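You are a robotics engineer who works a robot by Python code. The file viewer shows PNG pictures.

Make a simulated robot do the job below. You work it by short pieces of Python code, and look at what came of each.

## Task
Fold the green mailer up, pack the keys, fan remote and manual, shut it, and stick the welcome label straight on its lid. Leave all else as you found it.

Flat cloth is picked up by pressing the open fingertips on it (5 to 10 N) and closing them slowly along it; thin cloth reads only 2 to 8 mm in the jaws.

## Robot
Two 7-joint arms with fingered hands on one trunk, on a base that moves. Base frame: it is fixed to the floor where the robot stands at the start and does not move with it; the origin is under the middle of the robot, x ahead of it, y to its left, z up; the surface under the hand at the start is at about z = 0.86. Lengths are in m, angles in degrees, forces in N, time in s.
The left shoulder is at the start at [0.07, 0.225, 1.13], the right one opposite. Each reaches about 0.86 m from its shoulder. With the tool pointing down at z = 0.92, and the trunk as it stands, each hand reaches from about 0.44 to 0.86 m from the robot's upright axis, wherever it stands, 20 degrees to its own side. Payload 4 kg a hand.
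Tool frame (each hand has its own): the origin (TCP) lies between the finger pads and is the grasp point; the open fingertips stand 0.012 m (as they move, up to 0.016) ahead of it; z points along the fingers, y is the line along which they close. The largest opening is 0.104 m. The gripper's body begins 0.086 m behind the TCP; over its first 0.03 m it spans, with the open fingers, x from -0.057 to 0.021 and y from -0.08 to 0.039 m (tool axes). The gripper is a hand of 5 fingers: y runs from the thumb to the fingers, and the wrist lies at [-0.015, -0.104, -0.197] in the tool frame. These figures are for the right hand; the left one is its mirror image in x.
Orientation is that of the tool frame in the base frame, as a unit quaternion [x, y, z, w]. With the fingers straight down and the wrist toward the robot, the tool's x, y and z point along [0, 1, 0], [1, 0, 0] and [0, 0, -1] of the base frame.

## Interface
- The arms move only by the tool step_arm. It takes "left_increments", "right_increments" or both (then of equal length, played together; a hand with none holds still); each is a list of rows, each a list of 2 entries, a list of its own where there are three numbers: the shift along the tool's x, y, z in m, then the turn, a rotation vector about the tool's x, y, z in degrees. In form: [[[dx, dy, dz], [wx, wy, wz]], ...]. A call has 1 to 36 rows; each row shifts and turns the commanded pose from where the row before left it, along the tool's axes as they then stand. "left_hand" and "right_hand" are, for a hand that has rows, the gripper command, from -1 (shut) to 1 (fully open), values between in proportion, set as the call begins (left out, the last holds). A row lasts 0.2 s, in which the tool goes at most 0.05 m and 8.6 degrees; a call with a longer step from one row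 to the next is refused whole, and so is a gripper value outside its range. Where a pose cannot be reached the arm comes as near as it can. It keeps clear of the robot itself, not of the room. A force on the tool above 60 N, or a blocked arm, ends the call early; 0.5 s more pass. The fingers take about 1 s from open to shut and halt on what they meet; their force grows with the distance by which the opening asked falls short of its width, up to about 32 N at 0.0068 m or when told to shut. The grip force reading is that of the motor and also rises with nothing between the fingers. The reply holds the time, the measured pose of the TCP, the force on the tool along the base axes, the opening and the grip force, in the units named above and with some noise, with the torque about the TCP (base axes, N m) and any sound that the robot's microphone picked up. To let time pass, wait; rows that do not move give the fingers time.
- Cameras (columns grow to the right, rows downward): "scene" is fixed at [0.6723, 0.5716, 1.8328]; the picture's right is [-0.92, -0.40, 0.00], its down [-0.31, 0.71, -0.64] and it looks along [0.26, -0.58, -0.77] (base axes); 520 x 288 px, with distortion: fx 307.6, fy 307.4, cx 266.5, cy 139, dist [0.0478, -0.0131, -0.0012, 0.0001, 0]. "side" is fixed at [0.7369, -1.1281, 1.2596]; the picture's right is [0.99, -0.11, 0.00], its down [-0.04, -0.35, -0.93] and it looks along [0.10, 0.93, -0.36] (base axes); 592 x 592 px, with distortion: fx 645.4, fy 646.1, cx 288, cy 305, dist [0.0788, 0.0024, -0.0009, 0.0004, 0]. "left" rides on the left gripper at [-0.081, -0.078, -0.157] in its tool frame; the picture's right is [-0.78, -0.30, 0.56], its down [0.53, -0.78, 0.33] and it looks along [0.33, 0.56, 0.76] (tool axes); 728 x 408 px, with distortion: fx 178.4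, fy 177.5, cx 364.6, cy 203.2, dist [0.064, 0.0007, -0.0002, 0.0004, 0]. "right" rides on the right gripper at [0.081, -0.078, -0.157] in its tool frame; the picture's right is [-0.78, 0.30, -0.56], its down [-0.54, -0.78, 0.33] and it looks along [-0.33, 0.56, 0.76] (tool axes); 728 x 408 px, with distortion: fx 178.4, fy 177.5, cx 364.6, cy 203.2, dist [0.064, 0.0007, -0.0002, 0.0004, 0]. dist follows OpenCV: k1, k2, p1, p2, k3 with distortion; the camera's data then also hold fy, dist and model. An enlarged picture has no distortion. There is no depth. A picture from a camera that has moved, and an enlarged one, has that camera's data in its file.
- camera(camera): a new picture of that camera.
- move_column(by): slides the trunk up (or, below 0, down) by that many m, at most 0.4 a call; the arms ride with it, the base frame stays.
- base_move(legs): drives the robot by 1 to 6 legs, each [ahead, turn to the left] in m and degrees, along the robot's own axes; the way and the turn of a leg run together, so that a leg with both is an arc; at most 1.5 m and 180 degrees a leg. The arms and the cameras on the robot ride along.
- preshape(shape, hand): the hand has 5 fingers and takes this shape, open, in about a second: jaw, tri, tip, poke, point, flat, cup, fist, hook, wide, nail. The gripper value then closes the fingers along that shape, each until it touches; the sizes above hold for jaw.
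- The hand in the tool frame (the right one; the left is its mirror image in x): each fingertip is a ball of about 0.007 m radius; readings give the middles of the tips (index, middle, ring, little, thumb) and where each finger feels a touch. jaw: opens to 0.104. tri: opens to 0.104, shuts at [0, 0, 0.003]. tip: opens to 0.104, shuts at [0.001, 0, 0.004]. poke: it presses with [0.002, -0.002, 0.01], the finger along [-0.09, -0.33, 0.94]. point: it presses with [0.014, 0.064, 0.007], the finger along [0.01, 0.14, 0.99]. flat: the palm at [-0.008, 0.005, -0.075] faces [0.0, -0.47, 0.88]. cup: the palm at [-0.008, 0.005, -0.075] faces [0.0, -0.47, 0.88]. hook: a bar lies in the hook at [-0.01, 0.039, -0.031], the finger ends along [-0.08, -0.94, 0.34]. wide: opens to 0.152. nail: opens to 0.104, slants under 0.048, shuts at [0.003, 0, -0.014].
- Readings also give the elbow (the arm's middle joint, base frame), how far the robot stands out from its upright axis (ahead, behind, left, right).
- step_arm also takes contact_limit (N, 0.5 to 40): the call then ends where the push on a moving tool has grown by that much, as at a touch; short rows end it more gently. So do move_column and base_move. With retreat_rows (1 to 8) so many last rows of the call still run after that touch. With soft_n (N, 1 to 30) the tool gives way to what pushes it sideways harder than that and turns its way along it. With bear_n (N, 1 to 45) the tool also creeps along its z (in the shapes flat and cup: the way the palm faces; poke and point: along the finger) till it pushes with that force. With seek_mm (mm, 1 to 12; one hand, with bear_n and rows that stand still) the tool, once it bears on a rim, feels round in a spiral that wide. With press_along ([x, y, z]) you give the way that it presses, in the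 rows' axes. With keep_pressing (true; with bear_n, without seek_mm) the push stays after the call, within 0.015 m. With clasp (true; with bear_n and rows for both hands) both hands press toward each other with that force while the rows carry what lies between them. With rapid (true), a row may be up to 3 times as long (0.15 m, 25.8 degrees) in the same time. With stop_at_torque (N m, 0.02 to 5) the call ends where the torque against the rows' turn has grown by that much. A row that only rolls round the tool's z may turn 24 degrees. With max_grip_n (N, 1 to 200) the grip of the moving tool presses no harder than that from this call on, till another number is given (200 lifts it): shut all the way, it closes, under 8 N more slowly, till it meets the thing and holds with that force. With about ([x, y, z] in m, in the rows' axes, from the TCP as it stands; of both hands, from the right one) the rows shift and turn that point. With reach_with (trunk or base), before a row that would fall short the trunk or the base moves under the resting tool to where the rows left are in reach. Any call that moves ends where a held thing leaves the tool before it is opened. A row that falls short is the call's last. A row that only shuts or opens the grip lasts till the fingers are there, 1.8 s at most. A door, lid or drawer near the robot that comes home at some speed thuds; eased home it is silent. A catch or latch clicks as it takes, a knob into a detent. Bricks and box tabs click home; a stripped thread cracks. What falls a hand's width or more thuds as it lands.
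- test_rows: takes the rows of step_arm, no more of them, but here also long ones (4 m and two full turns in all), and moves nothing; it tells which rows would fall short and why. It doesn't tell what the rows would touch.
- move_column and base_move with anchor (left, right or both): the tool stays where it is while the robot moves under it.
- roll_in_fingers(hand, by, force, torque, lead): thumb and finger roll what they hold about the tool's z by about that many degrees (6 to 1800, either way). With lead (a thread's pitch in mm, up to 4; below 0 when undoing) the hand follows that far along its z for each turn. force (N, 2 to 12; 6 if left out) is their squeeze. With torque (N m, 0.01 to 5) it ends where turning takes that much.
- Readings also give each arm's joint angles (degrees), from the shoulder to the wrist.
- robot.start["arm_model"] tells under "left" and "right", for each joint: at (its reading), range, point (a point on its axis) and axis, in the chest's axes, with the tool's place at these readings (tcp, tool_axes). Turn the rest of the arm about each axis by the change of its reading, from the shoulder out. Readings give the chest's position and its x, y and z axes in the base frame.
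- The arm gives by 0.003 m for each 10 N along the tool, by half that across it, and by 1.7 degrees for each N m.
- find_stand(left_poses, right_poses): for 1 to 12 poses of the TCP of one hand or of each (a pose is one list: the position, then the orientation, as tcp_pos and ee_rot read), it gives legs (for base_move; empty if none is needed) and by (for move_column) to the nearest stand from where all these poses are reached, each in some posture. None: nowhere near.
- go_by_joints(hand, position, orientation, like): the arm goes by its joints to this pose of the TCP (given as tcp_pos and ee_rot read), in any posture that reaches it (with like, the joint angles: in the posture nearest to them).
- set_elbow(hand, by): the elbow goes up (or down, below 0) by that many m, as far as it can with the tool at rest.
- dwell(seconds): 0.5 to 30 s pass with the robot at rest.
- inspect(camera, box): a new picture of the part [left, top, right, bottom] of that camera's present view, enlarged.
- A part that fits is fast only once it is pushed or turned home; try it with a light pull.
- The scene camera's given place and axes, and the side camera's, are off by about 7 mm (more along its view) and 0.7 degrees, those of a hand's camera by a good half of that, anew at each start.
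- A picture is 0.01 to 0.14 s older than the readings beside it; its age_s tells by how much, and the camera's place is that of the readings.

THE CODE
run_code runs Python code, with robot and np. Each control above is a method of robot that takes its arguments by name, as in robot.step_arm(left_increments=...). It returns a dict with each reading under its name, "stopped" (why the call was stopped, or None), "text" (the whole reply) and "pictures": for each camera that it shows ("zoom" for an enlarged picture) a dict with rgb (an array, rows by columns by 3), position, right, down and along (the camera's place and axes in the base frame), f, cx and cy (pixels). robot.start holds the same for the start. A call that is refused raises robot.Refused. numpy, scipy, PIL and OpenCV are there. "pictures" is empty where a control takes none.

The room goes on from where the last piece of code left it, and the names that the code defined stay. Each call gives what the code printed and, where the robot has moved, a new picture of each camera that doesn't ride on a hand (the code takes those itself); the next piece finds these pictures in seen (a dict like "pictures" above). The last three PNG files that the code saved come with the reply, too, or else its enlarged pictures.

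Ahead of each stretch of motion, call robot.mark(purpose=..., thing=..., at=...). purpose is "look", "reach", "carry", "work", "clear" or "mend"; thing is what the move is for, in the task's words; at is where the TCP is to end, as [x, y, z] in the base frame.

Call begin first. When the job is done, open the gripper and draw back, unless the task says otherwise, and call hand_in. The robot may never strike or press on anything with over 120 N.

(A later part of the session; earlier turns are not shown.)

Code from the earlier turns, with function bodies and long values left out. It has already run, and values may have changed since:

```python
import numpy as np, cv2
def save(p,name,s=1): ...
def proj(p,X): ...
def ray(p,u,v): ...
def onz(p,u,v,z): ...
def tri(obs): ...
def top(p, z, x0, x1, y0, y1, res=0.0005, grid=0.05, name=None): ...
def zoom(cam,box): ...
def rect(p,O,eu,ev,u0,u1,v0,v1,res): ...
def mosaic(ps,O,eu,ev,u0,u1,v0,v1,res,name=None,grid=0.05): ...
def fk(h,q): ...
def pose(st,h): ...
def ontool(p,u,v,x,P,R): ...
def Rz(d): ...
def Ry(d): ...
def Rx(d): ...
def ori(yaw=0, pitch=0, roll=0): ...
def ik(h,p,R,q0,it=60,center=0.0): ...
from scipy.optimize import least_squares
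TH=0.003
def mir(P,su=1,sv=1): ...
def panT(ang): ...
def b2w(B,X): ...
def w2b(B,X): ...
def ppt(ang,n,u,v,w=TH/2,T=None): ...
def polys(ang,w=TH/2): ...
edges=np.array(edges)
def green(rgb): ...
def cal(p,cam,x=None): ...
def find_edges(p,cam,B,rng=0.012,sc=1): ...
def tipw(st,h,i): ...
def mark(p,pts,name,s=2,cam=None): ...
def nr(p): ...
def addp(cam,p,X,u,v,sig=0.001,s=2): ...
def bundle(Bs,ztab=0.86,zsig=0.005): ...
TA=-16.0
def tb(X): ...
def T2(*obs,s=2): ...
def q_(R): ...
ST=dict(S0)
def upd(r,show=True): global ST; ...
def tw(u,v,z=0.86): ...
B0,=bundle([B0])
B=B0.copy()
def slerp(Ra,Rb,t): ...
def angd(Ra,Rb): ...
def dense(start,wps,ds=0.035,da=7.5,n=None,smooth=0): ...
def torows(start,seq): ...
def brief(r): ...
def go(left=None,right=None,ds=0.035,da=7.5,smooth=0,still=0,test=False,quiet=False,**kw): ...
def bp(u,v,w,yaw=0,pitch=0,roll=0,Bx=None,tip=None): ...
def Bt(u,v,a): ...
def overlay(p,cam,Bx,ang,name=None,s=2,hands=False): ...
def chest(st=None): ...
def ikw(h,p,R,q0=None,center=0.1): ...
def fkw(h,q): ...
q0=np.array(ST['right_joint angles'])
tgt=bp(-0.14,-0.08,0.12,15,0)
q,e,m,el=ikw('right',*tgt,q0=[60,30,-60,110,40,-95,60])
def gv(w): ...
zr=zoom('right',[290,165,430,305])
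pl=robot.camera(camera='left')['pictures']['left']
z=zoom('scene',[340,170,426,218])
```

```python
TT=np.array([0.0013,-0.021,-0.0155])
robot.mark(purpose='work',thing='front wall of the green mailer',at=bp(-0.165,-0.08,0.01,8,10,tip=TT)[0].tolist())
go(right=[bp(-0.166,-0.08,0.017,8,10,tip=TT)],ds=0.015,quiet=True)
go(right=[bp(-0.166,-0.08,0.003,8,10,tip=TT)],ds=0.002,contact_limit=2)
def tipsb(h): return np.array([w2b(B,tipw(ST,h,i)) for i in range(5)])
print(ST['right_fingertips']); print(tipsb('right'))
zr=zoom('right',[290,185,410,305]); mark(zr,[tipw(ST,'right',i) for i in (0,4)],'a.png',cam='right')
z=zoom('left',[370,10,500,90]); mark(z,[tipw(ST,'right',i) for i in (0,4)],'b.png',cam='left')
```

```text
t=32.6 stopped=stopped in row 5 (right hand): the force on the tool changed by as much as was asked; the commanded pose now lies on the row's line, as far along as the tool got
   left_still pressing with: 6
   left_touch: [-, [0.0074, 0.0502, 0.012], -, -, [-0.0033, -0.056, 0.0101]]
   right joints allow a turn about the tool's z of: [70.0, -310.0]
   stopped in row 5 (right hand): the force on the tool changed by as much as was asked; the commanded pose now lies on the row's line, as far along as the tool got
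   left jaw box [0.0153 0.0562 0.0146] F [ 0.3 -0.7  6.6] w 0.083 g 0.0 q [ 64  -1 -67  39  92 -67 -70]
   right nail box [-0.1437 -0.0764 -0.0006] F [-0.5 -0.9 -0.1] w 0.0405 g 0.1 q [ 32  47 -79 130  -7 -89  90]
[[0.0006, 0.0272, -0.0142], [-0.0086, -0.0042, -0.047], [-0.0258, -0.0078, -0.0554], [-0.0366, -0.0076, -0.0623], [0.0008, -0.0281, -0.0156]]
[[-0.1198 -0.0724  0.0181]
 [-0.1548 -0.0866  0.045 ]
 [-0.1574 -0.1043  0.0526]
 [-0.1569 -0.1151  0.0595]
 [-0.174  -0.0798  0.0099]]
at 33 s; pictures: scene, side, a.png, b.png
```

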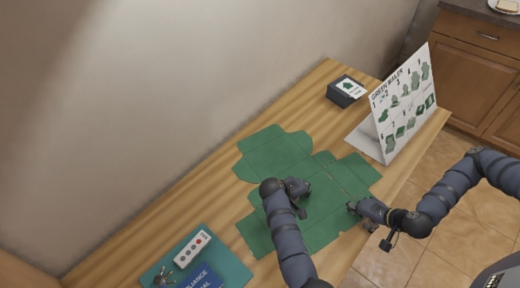

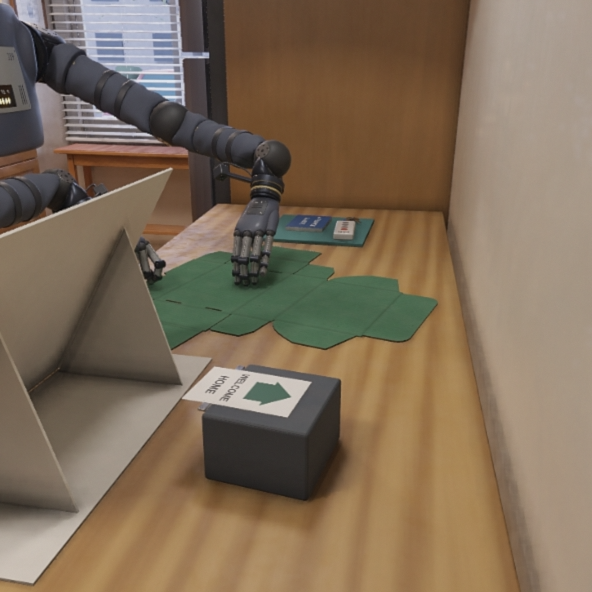

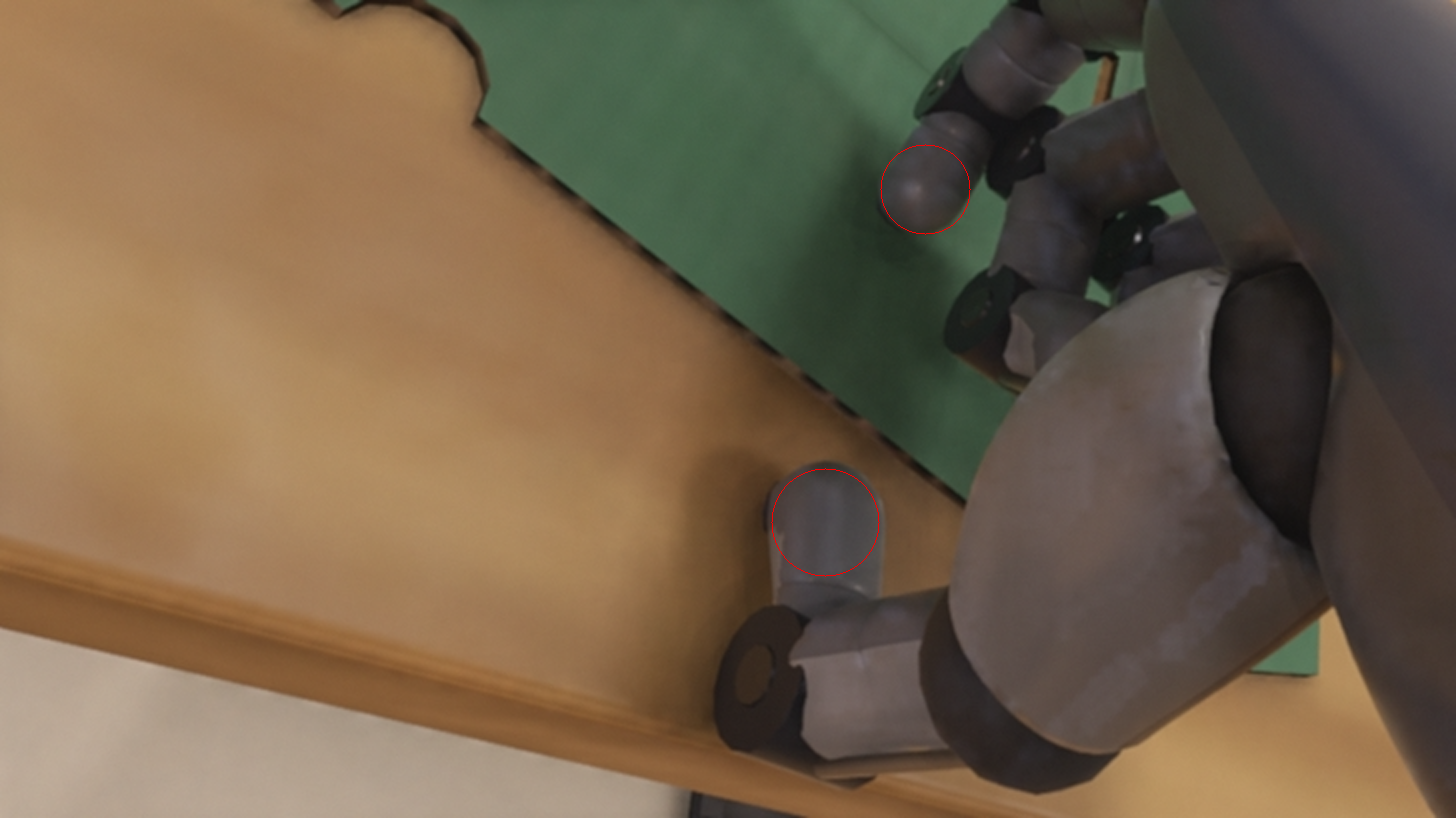

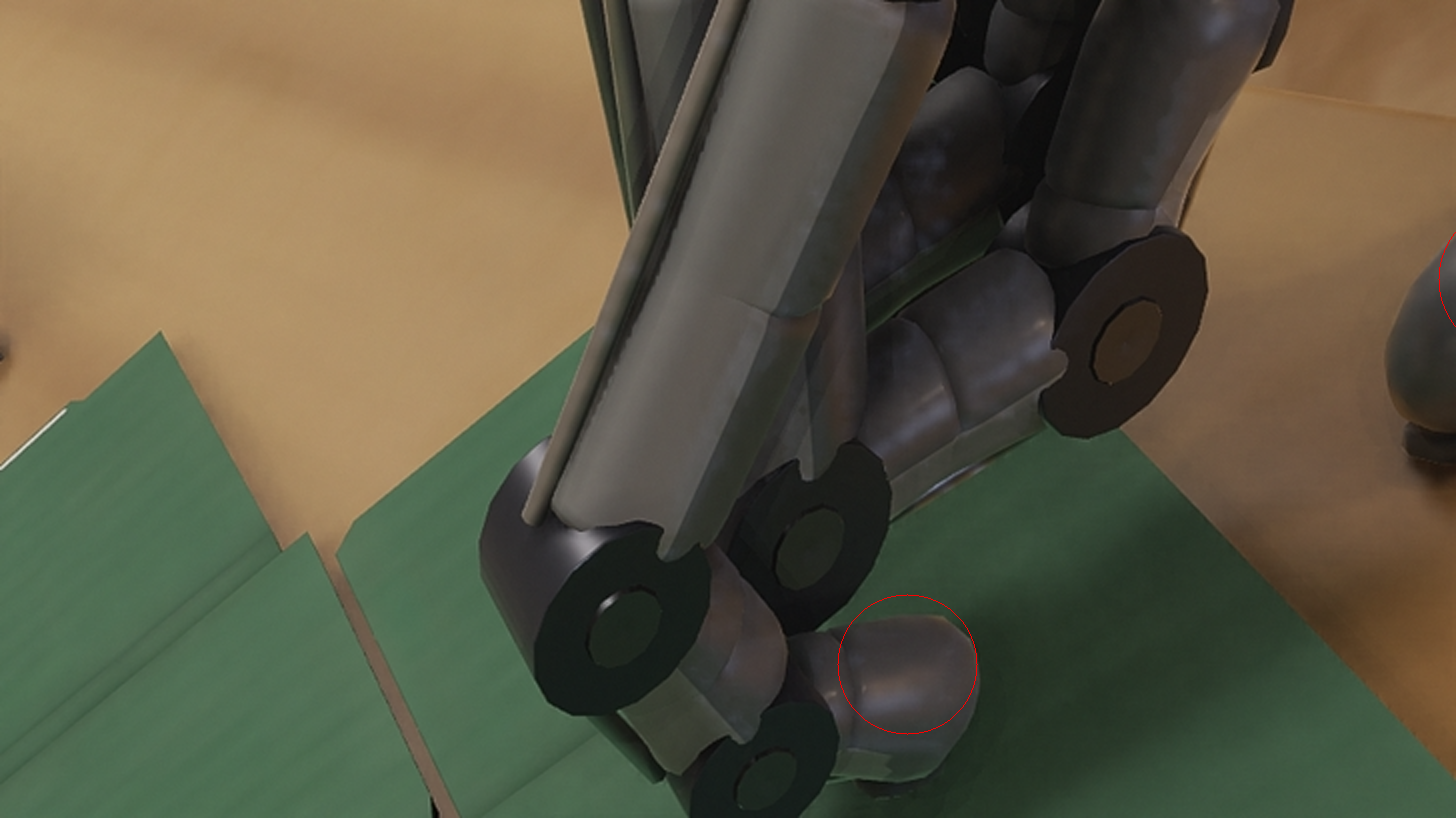

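```python
def rel(h,d,Rw=None):
    P,R=pose(ST,h); return (P+Rz(B[3])@np.array(d,float),R if Rw is None else Rw)
def tipat(h,i,uvw,yaw,pitch=0,roll=0): return bp(*uvw,yaw,pitch,roll,tip=ST[h+'_fingertips'][i])
go(right=[rel('right',[0.014,0,0])],ds=0.005,bear_n=2,quiet=True)
go(right=[rel('right',[0.009,0,0])],ds=0.002,bear_n=2,still=2)
print(ST['right_fingertips']); print(tipsb('right'))
zr=zoom('right',[290,185,410,305]); mark(zr,[tipw(ST,'right',i) for i in (0,4)],'a.png',cam='right')
z=zoom('left',[420,10,540,80]); mark(z,[tipw(ST,'right',i) for i in (0,4)],'b.png',cam='left')
```

```text
t=35.6 stopped=None
   left_mean force: [1.05, -0.13, 5.96]
   left_still pressing with: 6
   left_touch: [-, [0.0083, 0.049, 0.0121], -, -, [-0.0032, -0.0549, 0.0099]]
   right_mean force: [-2.76, 0.55, 0.39]
   right_touch: [-, -, -, -, [-0.0011, -0.0232, -0.0063]]
   right joints allow a turn about the tool's z of: [40.0, -90.0]
   left jaw box [0.0153 0.0566 0.0144] F [0.3 0.3 6. ] w 0.0815 g 0.1 q [ 64  -1 -67  39  92 -67 -70]
   right nail box [-0.1213 -0.0765 -0.0019] F [-2.4 -2.5  0.2] w 0.0407 g 0.1 q [ 34  47 -77 128  -4 -86  88]
[[0.0006, 0.0272, -0.0142], [-0.0086, -0.0042, -0.047], [-0.0258, -0.0078, -0.0554], [-0.0366, -0.0076, -0.0623], [0.0015, -0.0284, -0.0155]]
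[[-0.0972 -0.0725  0.0167]
 [-0.1321 -0.0867  0.0437]
 [-0.1346 -0.1044  0.0514]
 [-0.1341 -0.1152  0.0582]
 [-0.1518 -0.0793  0.0085]]
at 36 s; pictures: scene, side, a.png, b.png
```

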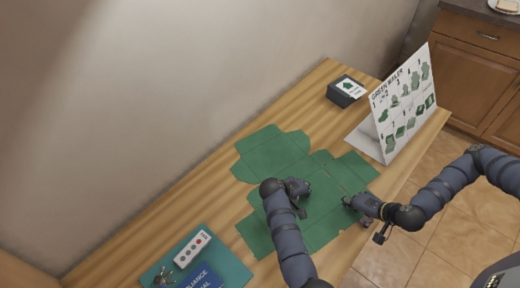

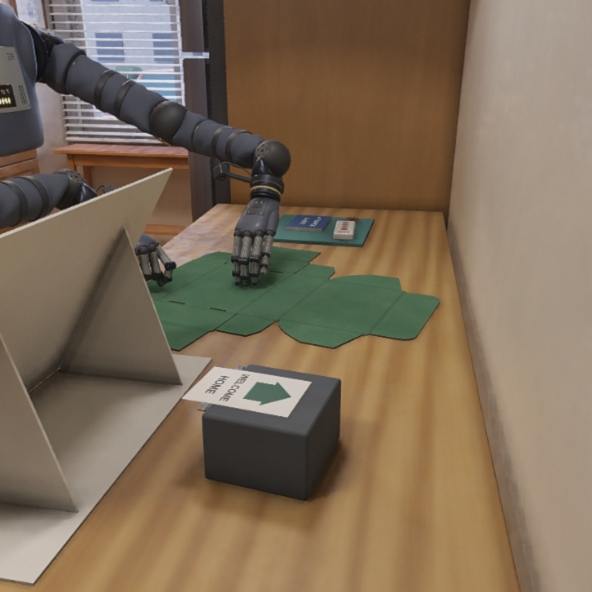

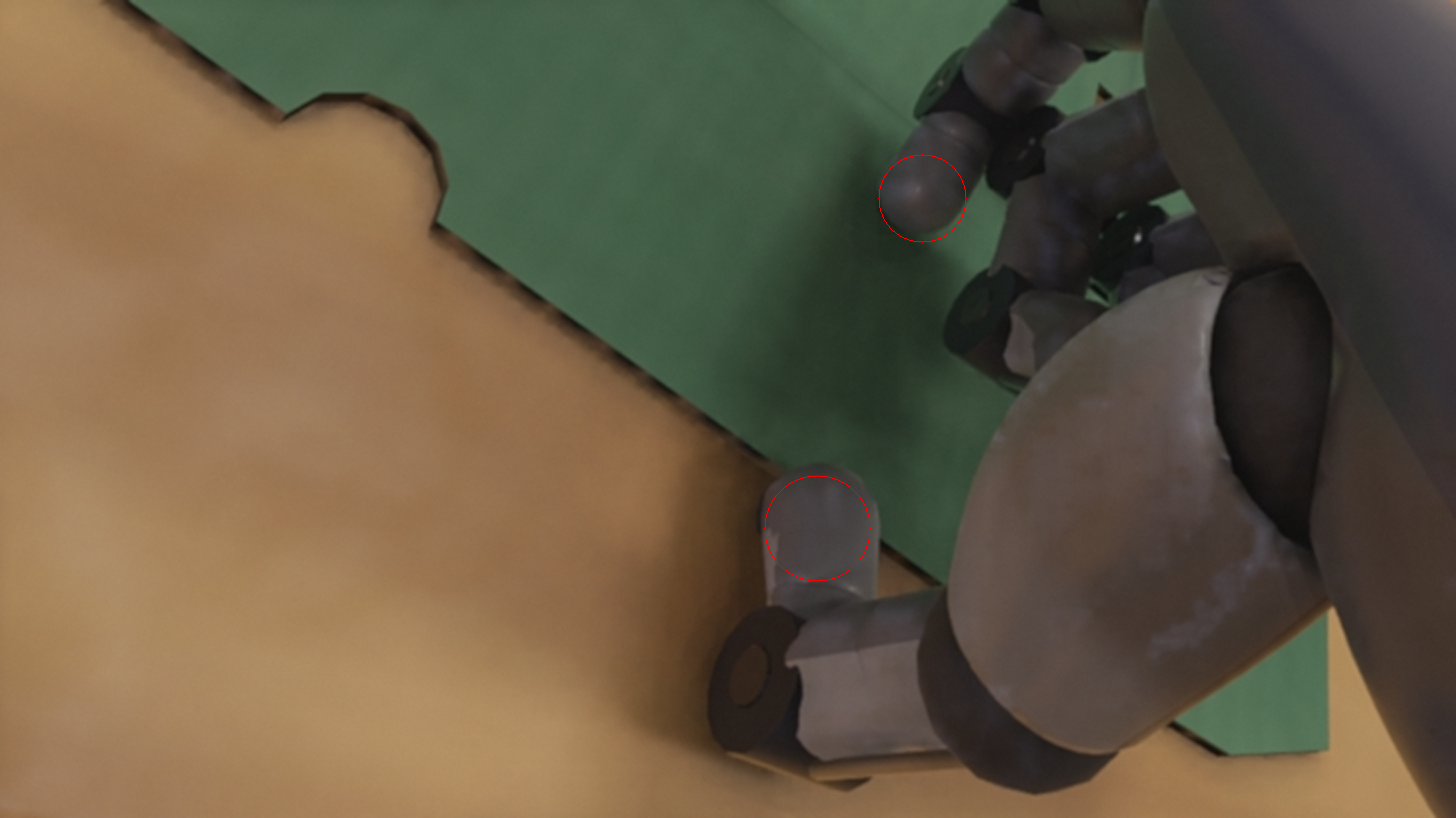

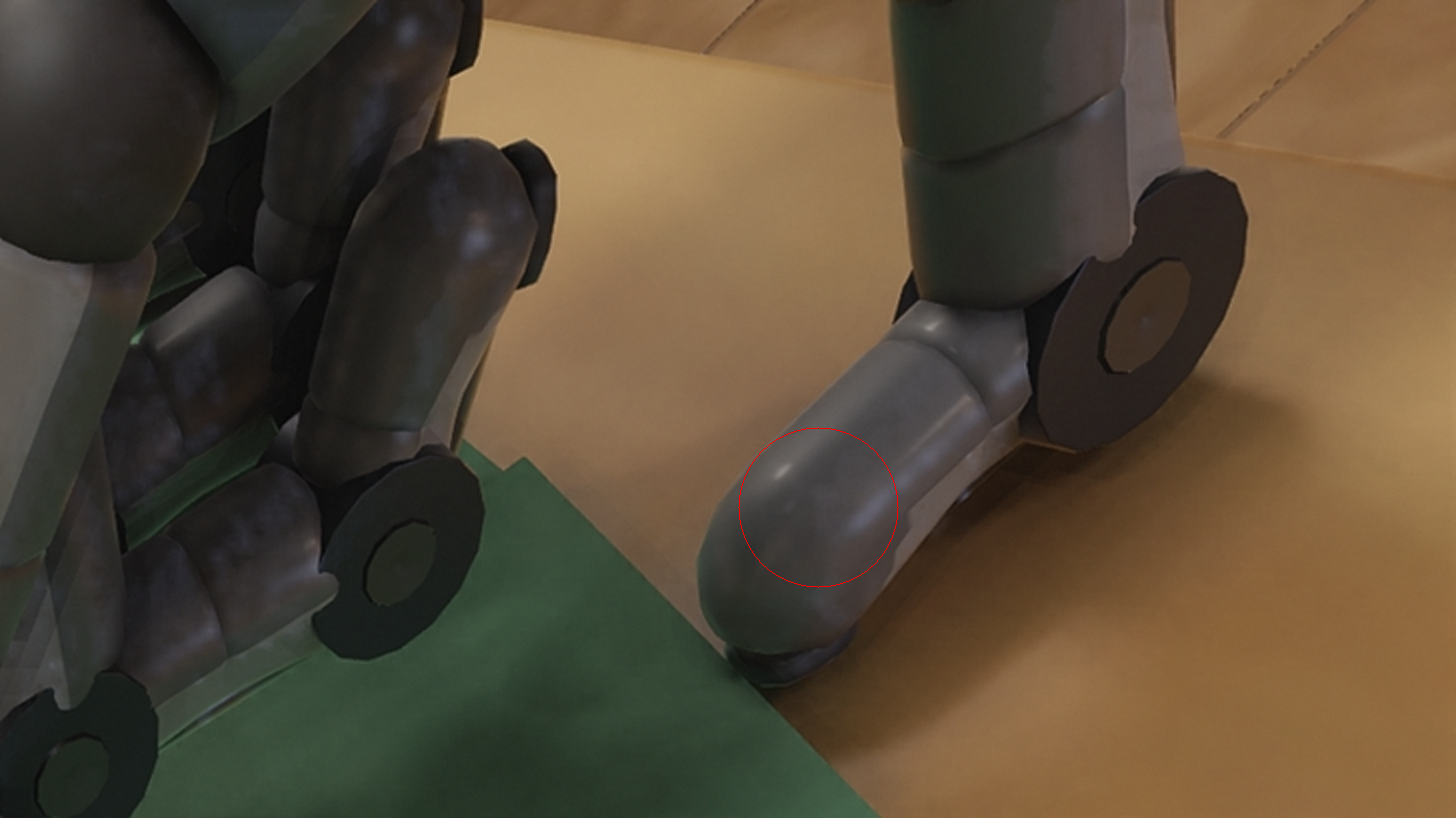

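```python
go(left=[pose(ST,'left')],still=2,bear_n=14,keep_pressing=True,quiet=True)
go(right=[rel('right',[0.001,0,0]),rel('right',[0.0015,0,0.004]),rel('right',[0.0028,0,0.010])],ds=0.002,still=3)
print(ST['right_fingertips']); print(tipsb('right'))
zr=zoom('right',[290,185,410,305]); mark(zr,[tipw(ST,'right',i) for i in (0,4)],'a.png',cam='right')
z=zoom('left',[420,10,540,80]); mark(z,[tipw(ST,'right',i) for i in (0,4)],'b.png',cam='left')
```

```text
t=39.0 stopped=None
   left_mean force: [0.79, 0.23, 13.25]
   left_still pressing with: 14
   left_touch: [-, [0.0085, 0.0515, 0.0124], -, -, [-0.0029, -0.0561, 0.0106]]
   right_mean force: [-0.06, -0.01, 0.1]
   right joints allow a turn about the tool's z of: [40.0, -300.0]
   left jaw box [0.0154 0.0565 0.0143] F [ 0.9  2.  12.4] w 0.0836 g 0.2 q [ 64  -1 -67  39  92 -67 -70]
   right nail box [-0.1169 -0.0758  0.0088] F [-0.  -0.5 -0.6] w 0.0409 g 0.2 q [ 35  47 -76 129  -2 -87  87]
[[0.0006, 0.0272, -0.0142], [-0.0086, -0.0042, -0.047], [-0.0258, -0.0078, -0.0554], [-0.0366, -0.0076, -0.0623], [0.0017, -0.0276, -0.0149]]
[[-0.0928 -0.0719  0.0275]
 [-0.1278 -0.0859  0.0544]
 [-0.1304 -0.1036  0.0621]
 [-0.1299 -0.1145  0.0689]
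 [-0.1466 -0.0782  0.0187]]
at 39 s; pictures: scene, side, a.png, b.png
```

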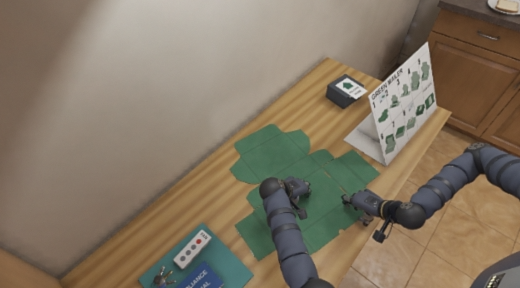

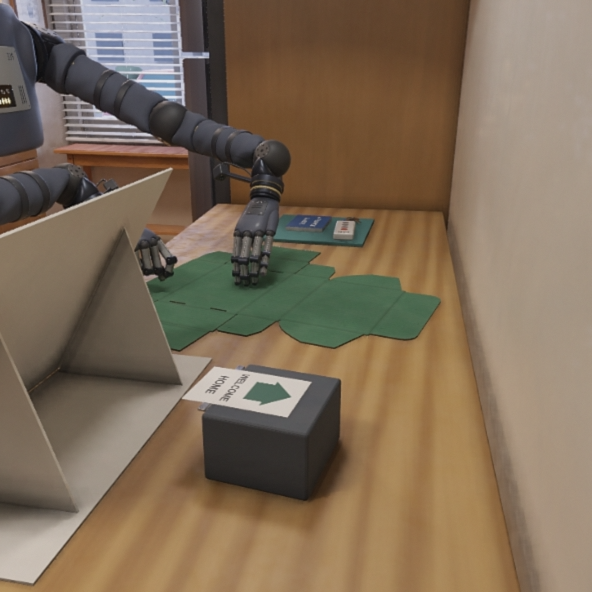

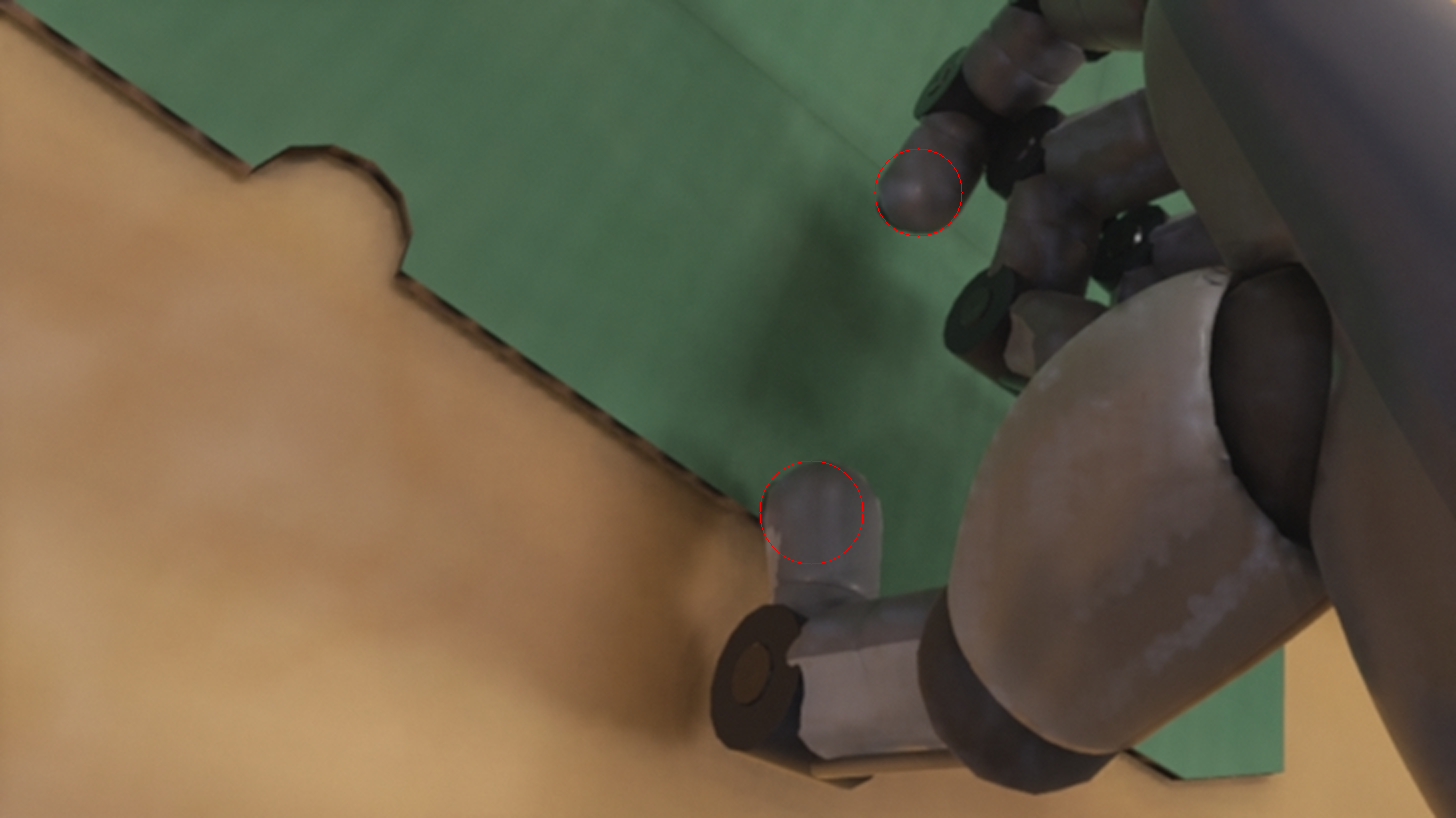

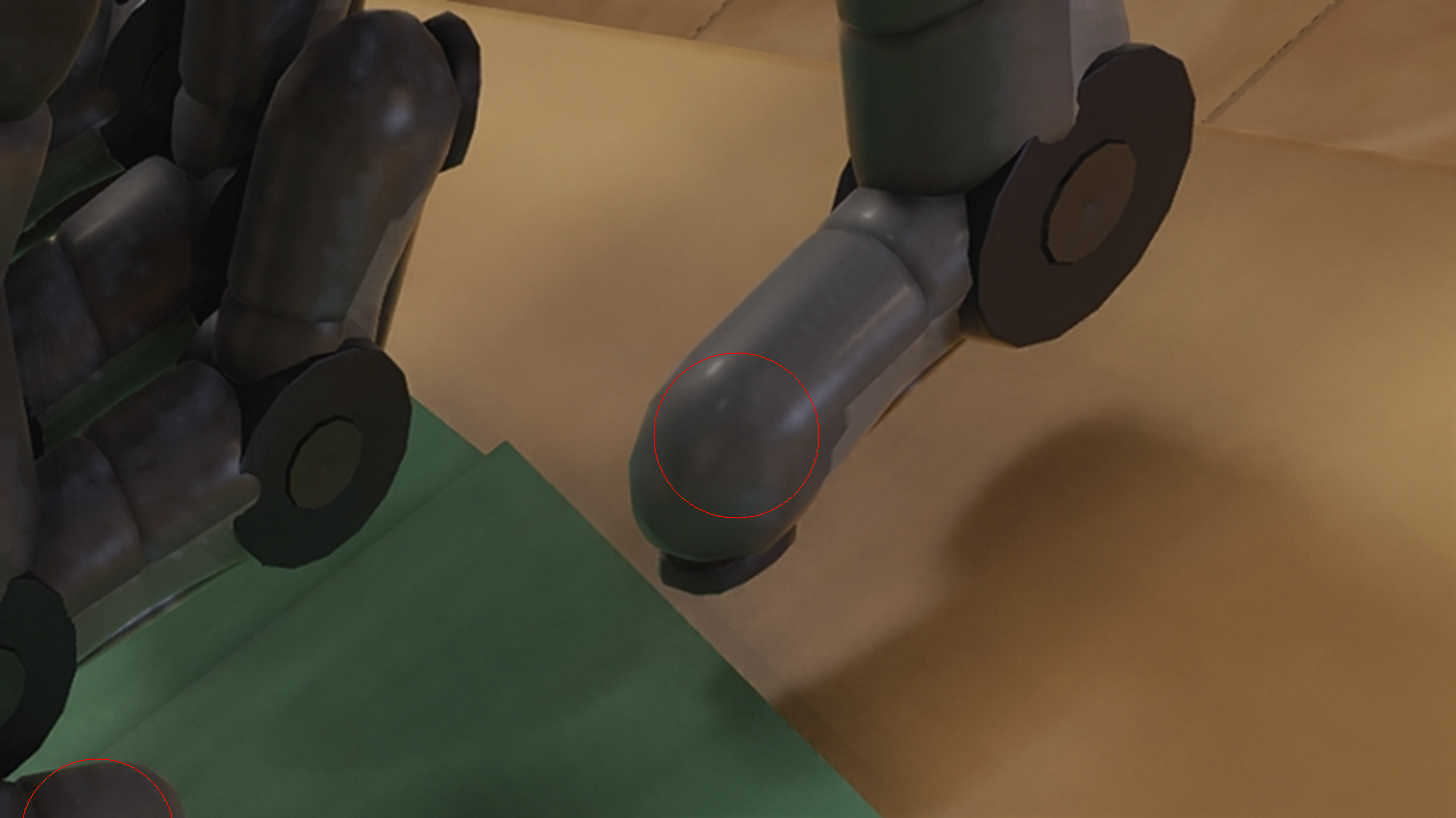

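```python
def fitflat(B,views,sel=None,rng=0.012):
    B=np.array(B,float)
    for it in range(2):
        X=[];E=[]
        for cam,p in views:
            pc=cal(p,cam)
            for i,uv in find_edges(p,cam,B,rng=rng if it==0 else 0.006):
                if sel is None or sel(edges[i]): X.append(onz(pc,uv[0],uv[1],B[2]+TH)); E.append(edges[i])
        X=np.array(X);E=np.array(E)
        f=lambda x:((w2b([x[0],x[1],B[2],x[2]],X)[:,:2]-E[:,:2])*E[:,2:]).sum(1)/0.001
        s=least_squares(f,B[[0,1,3]],loss='cauchy',x_scale=[.001,.001,.2]); B[[0,1,3]]=s.x
    print('fit',B,'table frame',tb(B[:3]),B[3]-TA,'n',len(X),'med',np.median(abs(s.fun))); return B
vs=[('scene',zoom('scene',[225,118,335,200])),('scene',zoom('scene',[225,190,335,270])),('scene',zoom('scene',[300,140,400,230]))]
B=fitflat(B0+[0,0,0,2],vs,rng=0.02)
overlay(zoom('scene',[200,110,400,288]),'scene',B,{},'a.png')
TIr=np.array(ST['right_fingertips'][0]); TMl=np.array([0.0107,0.0495,0.0043])
wr=[bp(-0.11,-0.08,0.07,8,5),bp(0.13,-0.165,0.06,12,-8),bp(0.160,-0.172,0.016,12,-8,tip=TIr)]
wl=[bp(0.015,0.06,0.05,-75),bp(0.03,0.22,0.05,-10,-4),bp(0.092,0.245,0.016,0,-4,tip=TMl)]
go(left=wl,right=wr,smooth=3,test=True)
```

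```text
fit [  0.7545   0.0146   0.86   -30.7954] table frame [0.7213 0.222  0.86  ] -14.795384840886033 n 87 med 0.7523534359706596
12 rows: every row is in reach
left fingertips at the last pose, as now bent (base frame): [[0.949, 0.168, 0.867], [0.958, 0.182, 0.867], [0.967, 0.197, 0.871], [0.977, 0.208, 0.886], [0.868, 0.223, 0.875]]
right fingertips at the last pose, as now bent (base frame): [[0.803, -0.215, 0.875], [0.775, -0.216, 0.912], [0.768, -0.23, 0.92], [0.765, -0.241, 0.927], [0.752, -0.196, 0.884]]
at 39 s; pictures: scene, side, a.png
```

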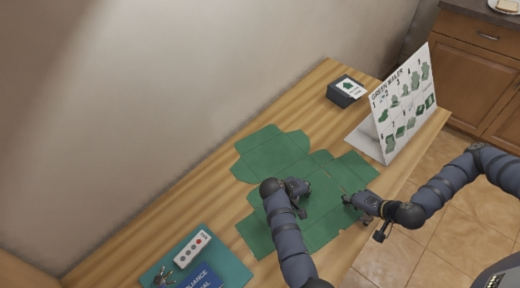

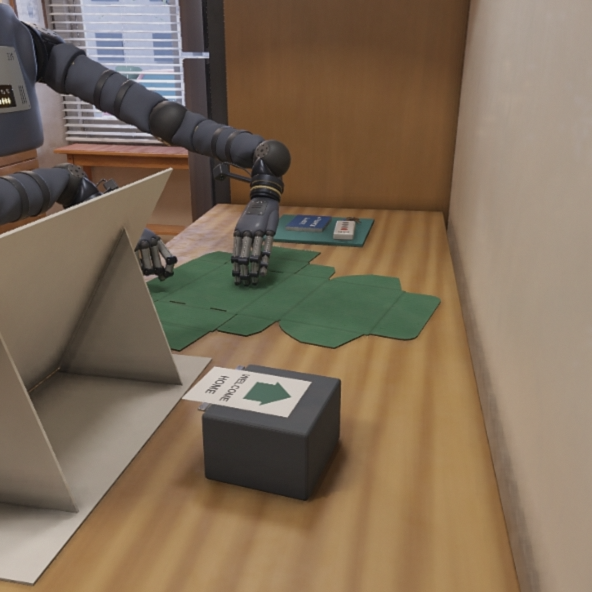

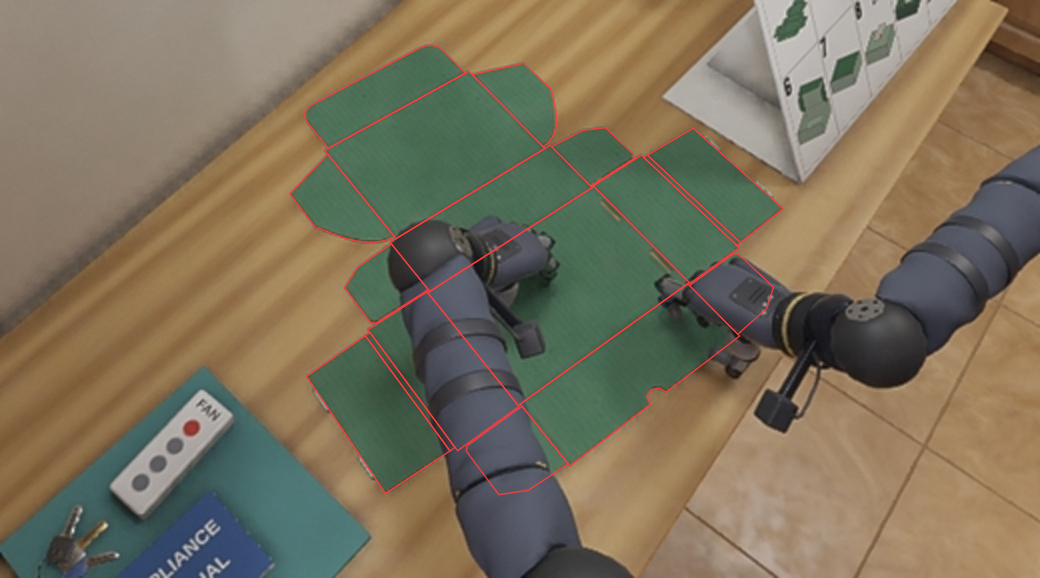

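```python
robot.mark(purpose='reach',thing='green mailer',at=wl[-1][0].tolist())
go(left=wl,right=wr,smooth=2,ds=0.03,da=6)
print(tipsb('left'),tipsb('right'),tb(ST['right_elbow']))
```

```text
t=42.3 stopped=None
   left_touch: [-, [0.0077, 0.0493, 0.0119], -, -, -]
   left joints allow a turn about the tool's z of: [60.0, -80.0]
   right joints allow a turn about the tool's z of: [90.0, -60.0]
   left jaw box [0.0391 0.2375 0.0157] F [ 0.5 -0.9  1.4] w 0.0838 g 0.1 q [ 63  21 -73  66  47 -57  32]
   right nail box [ 0.1317 -0.1785  0.006 ] F [-0.2 -0.  -0.5] w 0.0409 g 0.1 q [ 56  44 -63  70  53 -58  30]
[[ 0.0866  0.2319  0.0082]
 [ 0.0872  0.2487  0.0092]
 [ 0.0881  0.2645  0.0122]
 [ 0.0902  0.28    0.027 ]
 [-0.0114  0.2378  0.0161]] [[ 0.1599 -0.1719  0.0161]
 [ 0.1362 -0.1864  0.0531]
 [ 0.1375 -0.2037  0.0619]
 [ 0.1409 -0.214   0.0687]
 [ 0.1068 -0.1821  0.0248]] [ 0.438  -0.0962  1.1179]
at 42 s; pictures: scene, side
```

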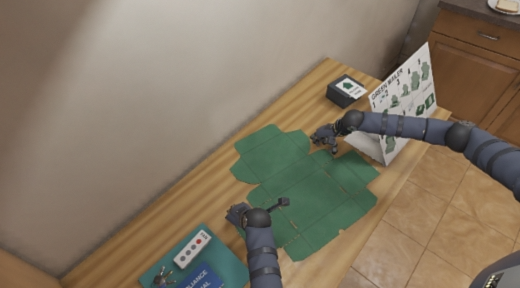

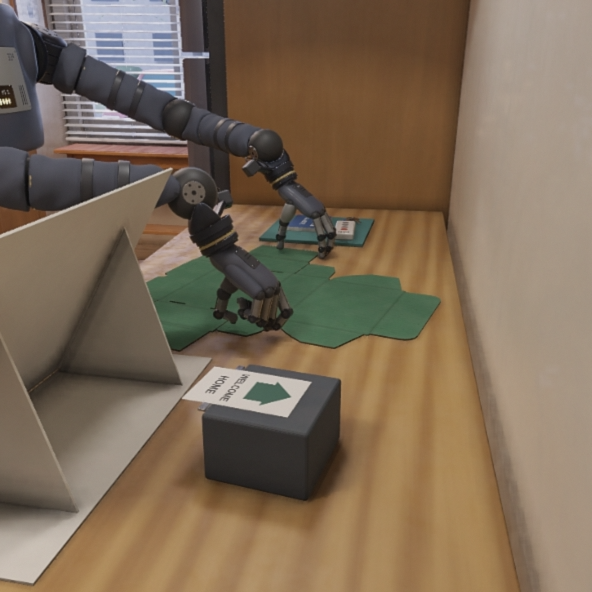

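```python
def Bint(Ba,Bb,t): return np.array(Ba)*(1-t)+np.array(Bb)*t
Bg=Bt(0.622,0.238,0)
TIl=np.array(ST['left_fingertips'][0]); TIr=np.array(ST['right_fingertips'][0])
robot.mark(purpose='carry',thing='green mailer',at=bp(0.0775,0.232,0.0086,0,-4,tip=TIl,Bx=Bg)[0].tolist())
wl=[bp(0.085,0.232,0.0086,0,-4,tip=TIl)]+[bp(0.0775,0.232,0.0086,0,-4,tip=TIl,Bx=Bint(B,Bg,t)) for t in np.linspace(0,1,15)]
wr=[bp(0.157,-0.172,0.0098,12,-8,tip=TIr)]+[bp(0.1475,-0.172,0.0098,12-10*t,-8,tip=TIr,Bx=Bint(B,Bg,t)) for t in np.linspace(0,1,15)]
go(left=wl,right=wr,ds=0.03)
vs=[('scene',zoom('scene',[235,128,345,210])),('scene',zoom('scene',[235,200,345,288])),('scene',zoom('scene',[310,160,420,260]))]
B=fitflat(Bg,vs,rng=0.02)
overlay(zoom('scene',[220,110,420,288]),'scene',B,{},'a.png')
print(tipsb('left'),tipsb('right'))
```

```text
t=46.0 stopped=None
   left_touch: [-, [0.0123, 0.0482, 0.011], -, -, -]
   left joints allow a turn about the tool's z of: [220.0, -110.0]
   right joints allow a turn about the tool's z of: [130.0, -100.0]
   left jaw box [-0.1289  0.227   0.0166] F [0.3 0.7 2.9] w 0.0839 g 0.1 q [ 50  40 -74 111  28 -77  69]
   right nail box [ 0.059  -0.1477 -0.0017] F [-0.2  0.1 -0.1] w 0.0407 g 0.1 q [ 50  49 -64  89  46 -60  40]
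fit [  0.6664   0.0595   0.86   -17.2871] table frame [0.6242 0.2409 0.86  ] -1.2870562844643416 n 69 med 0.3892349054617217
[[ 0.0748  0.2295  0.0102]
 [ 0.0727  0.2475  0.01  ]
 [ 0.0736  0.2623  0.0136]
 [ 0.0752  0.2778  0.0285]
 [-0.0253  0.2333  0.0165]] [[ 0.1491 -0.1717  0.0088]
 [ 0.1229 -0.1822  0.0455]
 [ 0.1215 -0.1995  0.0544]
 [ 0.1232 -0.2102  0.0612]
 [ 0.0949 -0.1737  0.0167]]
at 46 s; pictures: scene, side, a.png
```

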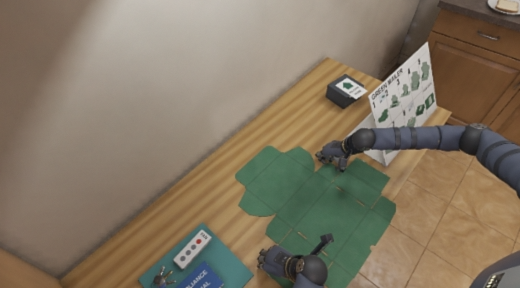

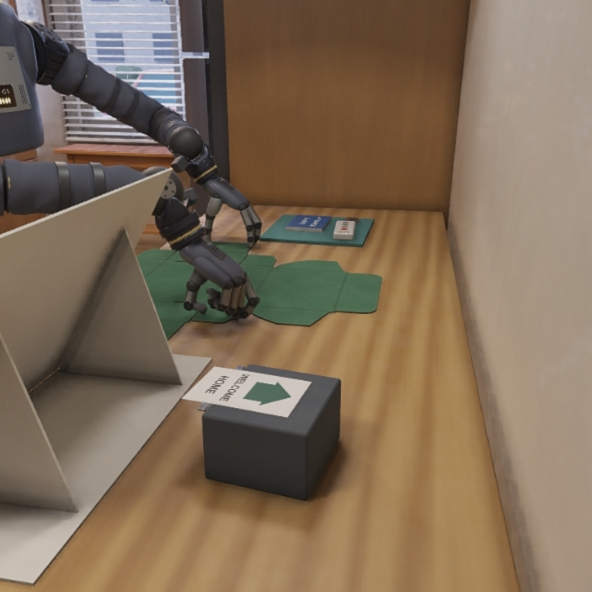

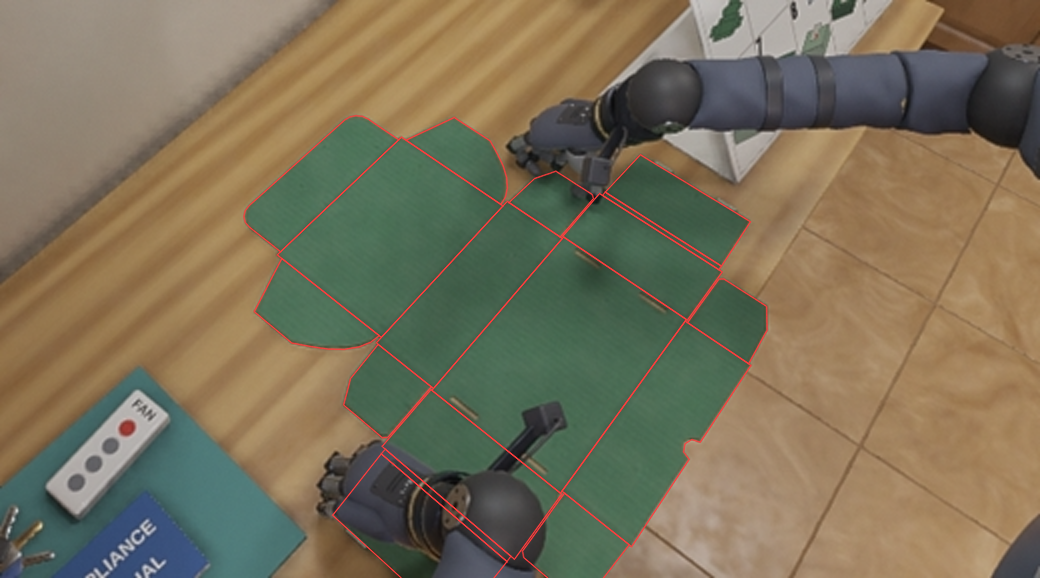

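```python
TTr=np.array(ST['right_fingertips'][4])
def fw(th,r=0.068,off=0.0095,v=-0.085):
    t=np.radians(th); return (-0.0768-r*np.cos(t)-off*np.sin(t), v, 0.0015+r*np.sin(t)-off*np.cos(t))
wl=[rel('left',[0,0,0.025]),bp(0.015,0.09,0.05,-65,1),bp(0.015,0.06,0.021,-80,1)]
for yw in (25,40):
    wr=[rel('right',[0,0,0.03]),bp(-0.10,-0.11,0.06,yw,15),bp(-0.168,-0.088,0.02,yw,24,tip=TTr),bp(-0.166,-0.085,-0.008,yw,24,tip=TTr)]
    go(left=wl,right=wr+[bp(*fw(t),yw,24-0.12*t,tip=TTr) for t in range(0,131,13)],smooth=0,test=True)
```

```text
22 rows: every row is in reach
left fingertips at the last pose, as now bent (base frame): [[0.686, 0.064, 0.875], [0.704, 0.063, 0.875], [0.719, 0.06, 0.879], [0.735, 0.058, 0.894], [0.704, 0.162, 0.875]]
right fingertips at the last pose, as now bent (base frame): [[0.656, -0.003, 0.927], [0.622, -0.018, 0.955], [0.62, -0.035, 0.962], [0.62, -0.046, 0.969], [0.602, -0.01, 0.92]]
23 rows: every row is in reach
left fingertips at the last pose, as now bent (base frame): [[0.686, 0.064, 0.875], [0.704, 0.063, 0.875], [0.719, 0.06, 0.879], [0.735, 0.058, 0.894], [0.704, 0.162, 0.875]]
right fingertips at the last pose, as now bent (base frame): [[0.652, 0.01, 0.927], [0.624, -0.013, 0.955], [0.626, -0.029, 0.962], [0.628, -0.04, 0.969], [0.602, -0.01, 0.92]]
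at 46 s; pictures: scene, side
```

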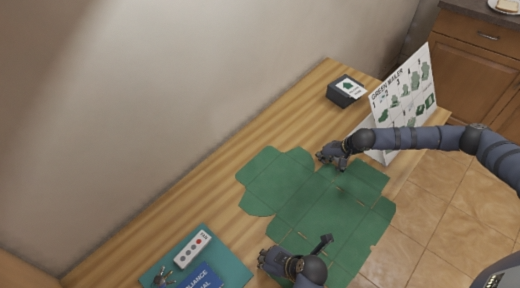

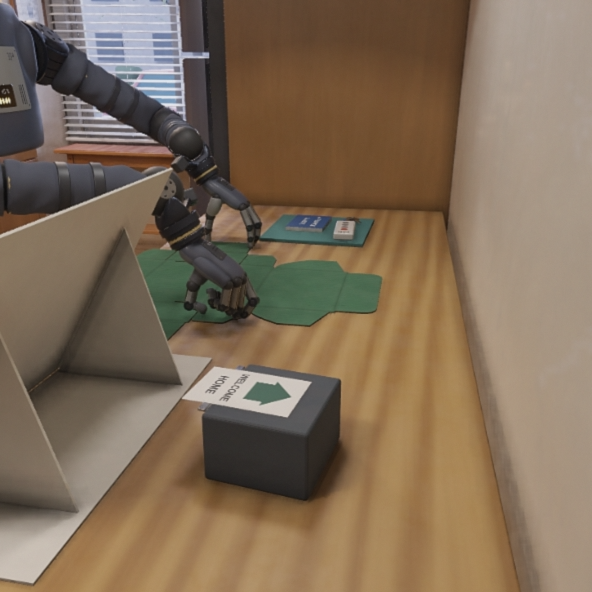

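```python
robot.mark(purpose='reach',thing='front wall of the green mailer',at=bp(-0.166,-0.085,-0.008,25,24,tip=TTr)[0].tolist())
wr=[rel('right',[0,0,0.03]),bp(-0.10,-0.11,0.06,25,15),bp(-0.17,-0.088,0.025,25,24,tip=TTr),bp(-0.167,-0.085,-0.008,25,24,tip=TTr)]
go(left=wl,right=wr,smooth=1,ds=0.025,da=6,quiet=True)
go(left=[pose(ST,'left')],still=3,bear_n=8,keep_pressing=True)
print(tipsb('right'))
robot.mark(purpose='work',thing='front wall of the green mailer',at=bp(*fw(120),25,10,tip=TTr)[0].tolist())
go(right=[bp(*fw(t),25,24-0.12*t,tip=TTr) for t in (0,8,18,30,45)],ds=0.012,still=4)
print(tipsb('right'))
def camp(c): return robot.camera(camera=c)['pictures'][c]
overlay(camp('left'),'left',B,{'front':45},'a.png')
```

```text
t=50.9 stopped=None
   left_mean force: [-0.33, 0.15, 4.72]
   left_still pressing with: 8
   left_touch: [-, [0.0097, 0.0488, 0.0112], -, -, [-0.0024, -0.0556, 0.0104]]
   right_mean force: [0.05, 0.08, -0.44]
   left joints allow a turn about the tool's z of: [140.0, -190.0]
   left jaw box [0.0147 0.0594 0.0133] F [-0.6  1.2 10. ] w 0.0834 g 0.0 q [ 61  22 -83  88  78 -50 -23]
   right nail box [-0.1382 -0.0736 -0.0096] F [ 0.1 -0.3 -0.2] w 0.0407 g 0.0 q [  4  68 -70 134 -45 -46  91]
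[[-0.1211 -0.065   0.0145]
 [-0.1554 -0.0911  0.0316]
 [-0.1542 -0.1095  0.0378]
 [-0.152  -0.1204  0.0442]
 [-0.1672 -0.0852 -0.0072]]
t=53.8 stopped=None
   left_mean force: [1.37, 0.61, 9.91]
   left_still pressing with: 8
   left_touch: [[-0.0099, 0.0531, 0.0113], -, -, -, [-0.0035, -0.0552, 0.0101]]
   right_mean force: [-3.61, -1.22, -3.23]
   right_touch: [-, -, -, -, [0.0021, -0.0236, -0.0191]]
   right joints allow a turn about the tool's z of: [110.0, -40.0]
   left jaw box [0.0156 0.0589 0.0203] F [0.7 1.  9.5] w 0.0829 g 0.1 q [ 62  22 -82  88  78 -50 -22]
   right nail box [-0.1028 -0.0739  0.037 ] F [-2.6 -2.2 -3.4] w 0.0413 g 0.1 q [ 17  71 -67 140 -16 -48  76]
[[-0.0838 -0.0645  0.0592]
 [-0.1164 -0.0899  0.0801]
 [-0.1147 -0.1081  0.0868]
 [-0.112  -0.1187  0.0934]
 [-0.1327 -0.0841  0.0426]]
at 54 s; pictures: scene, side, a.png
```

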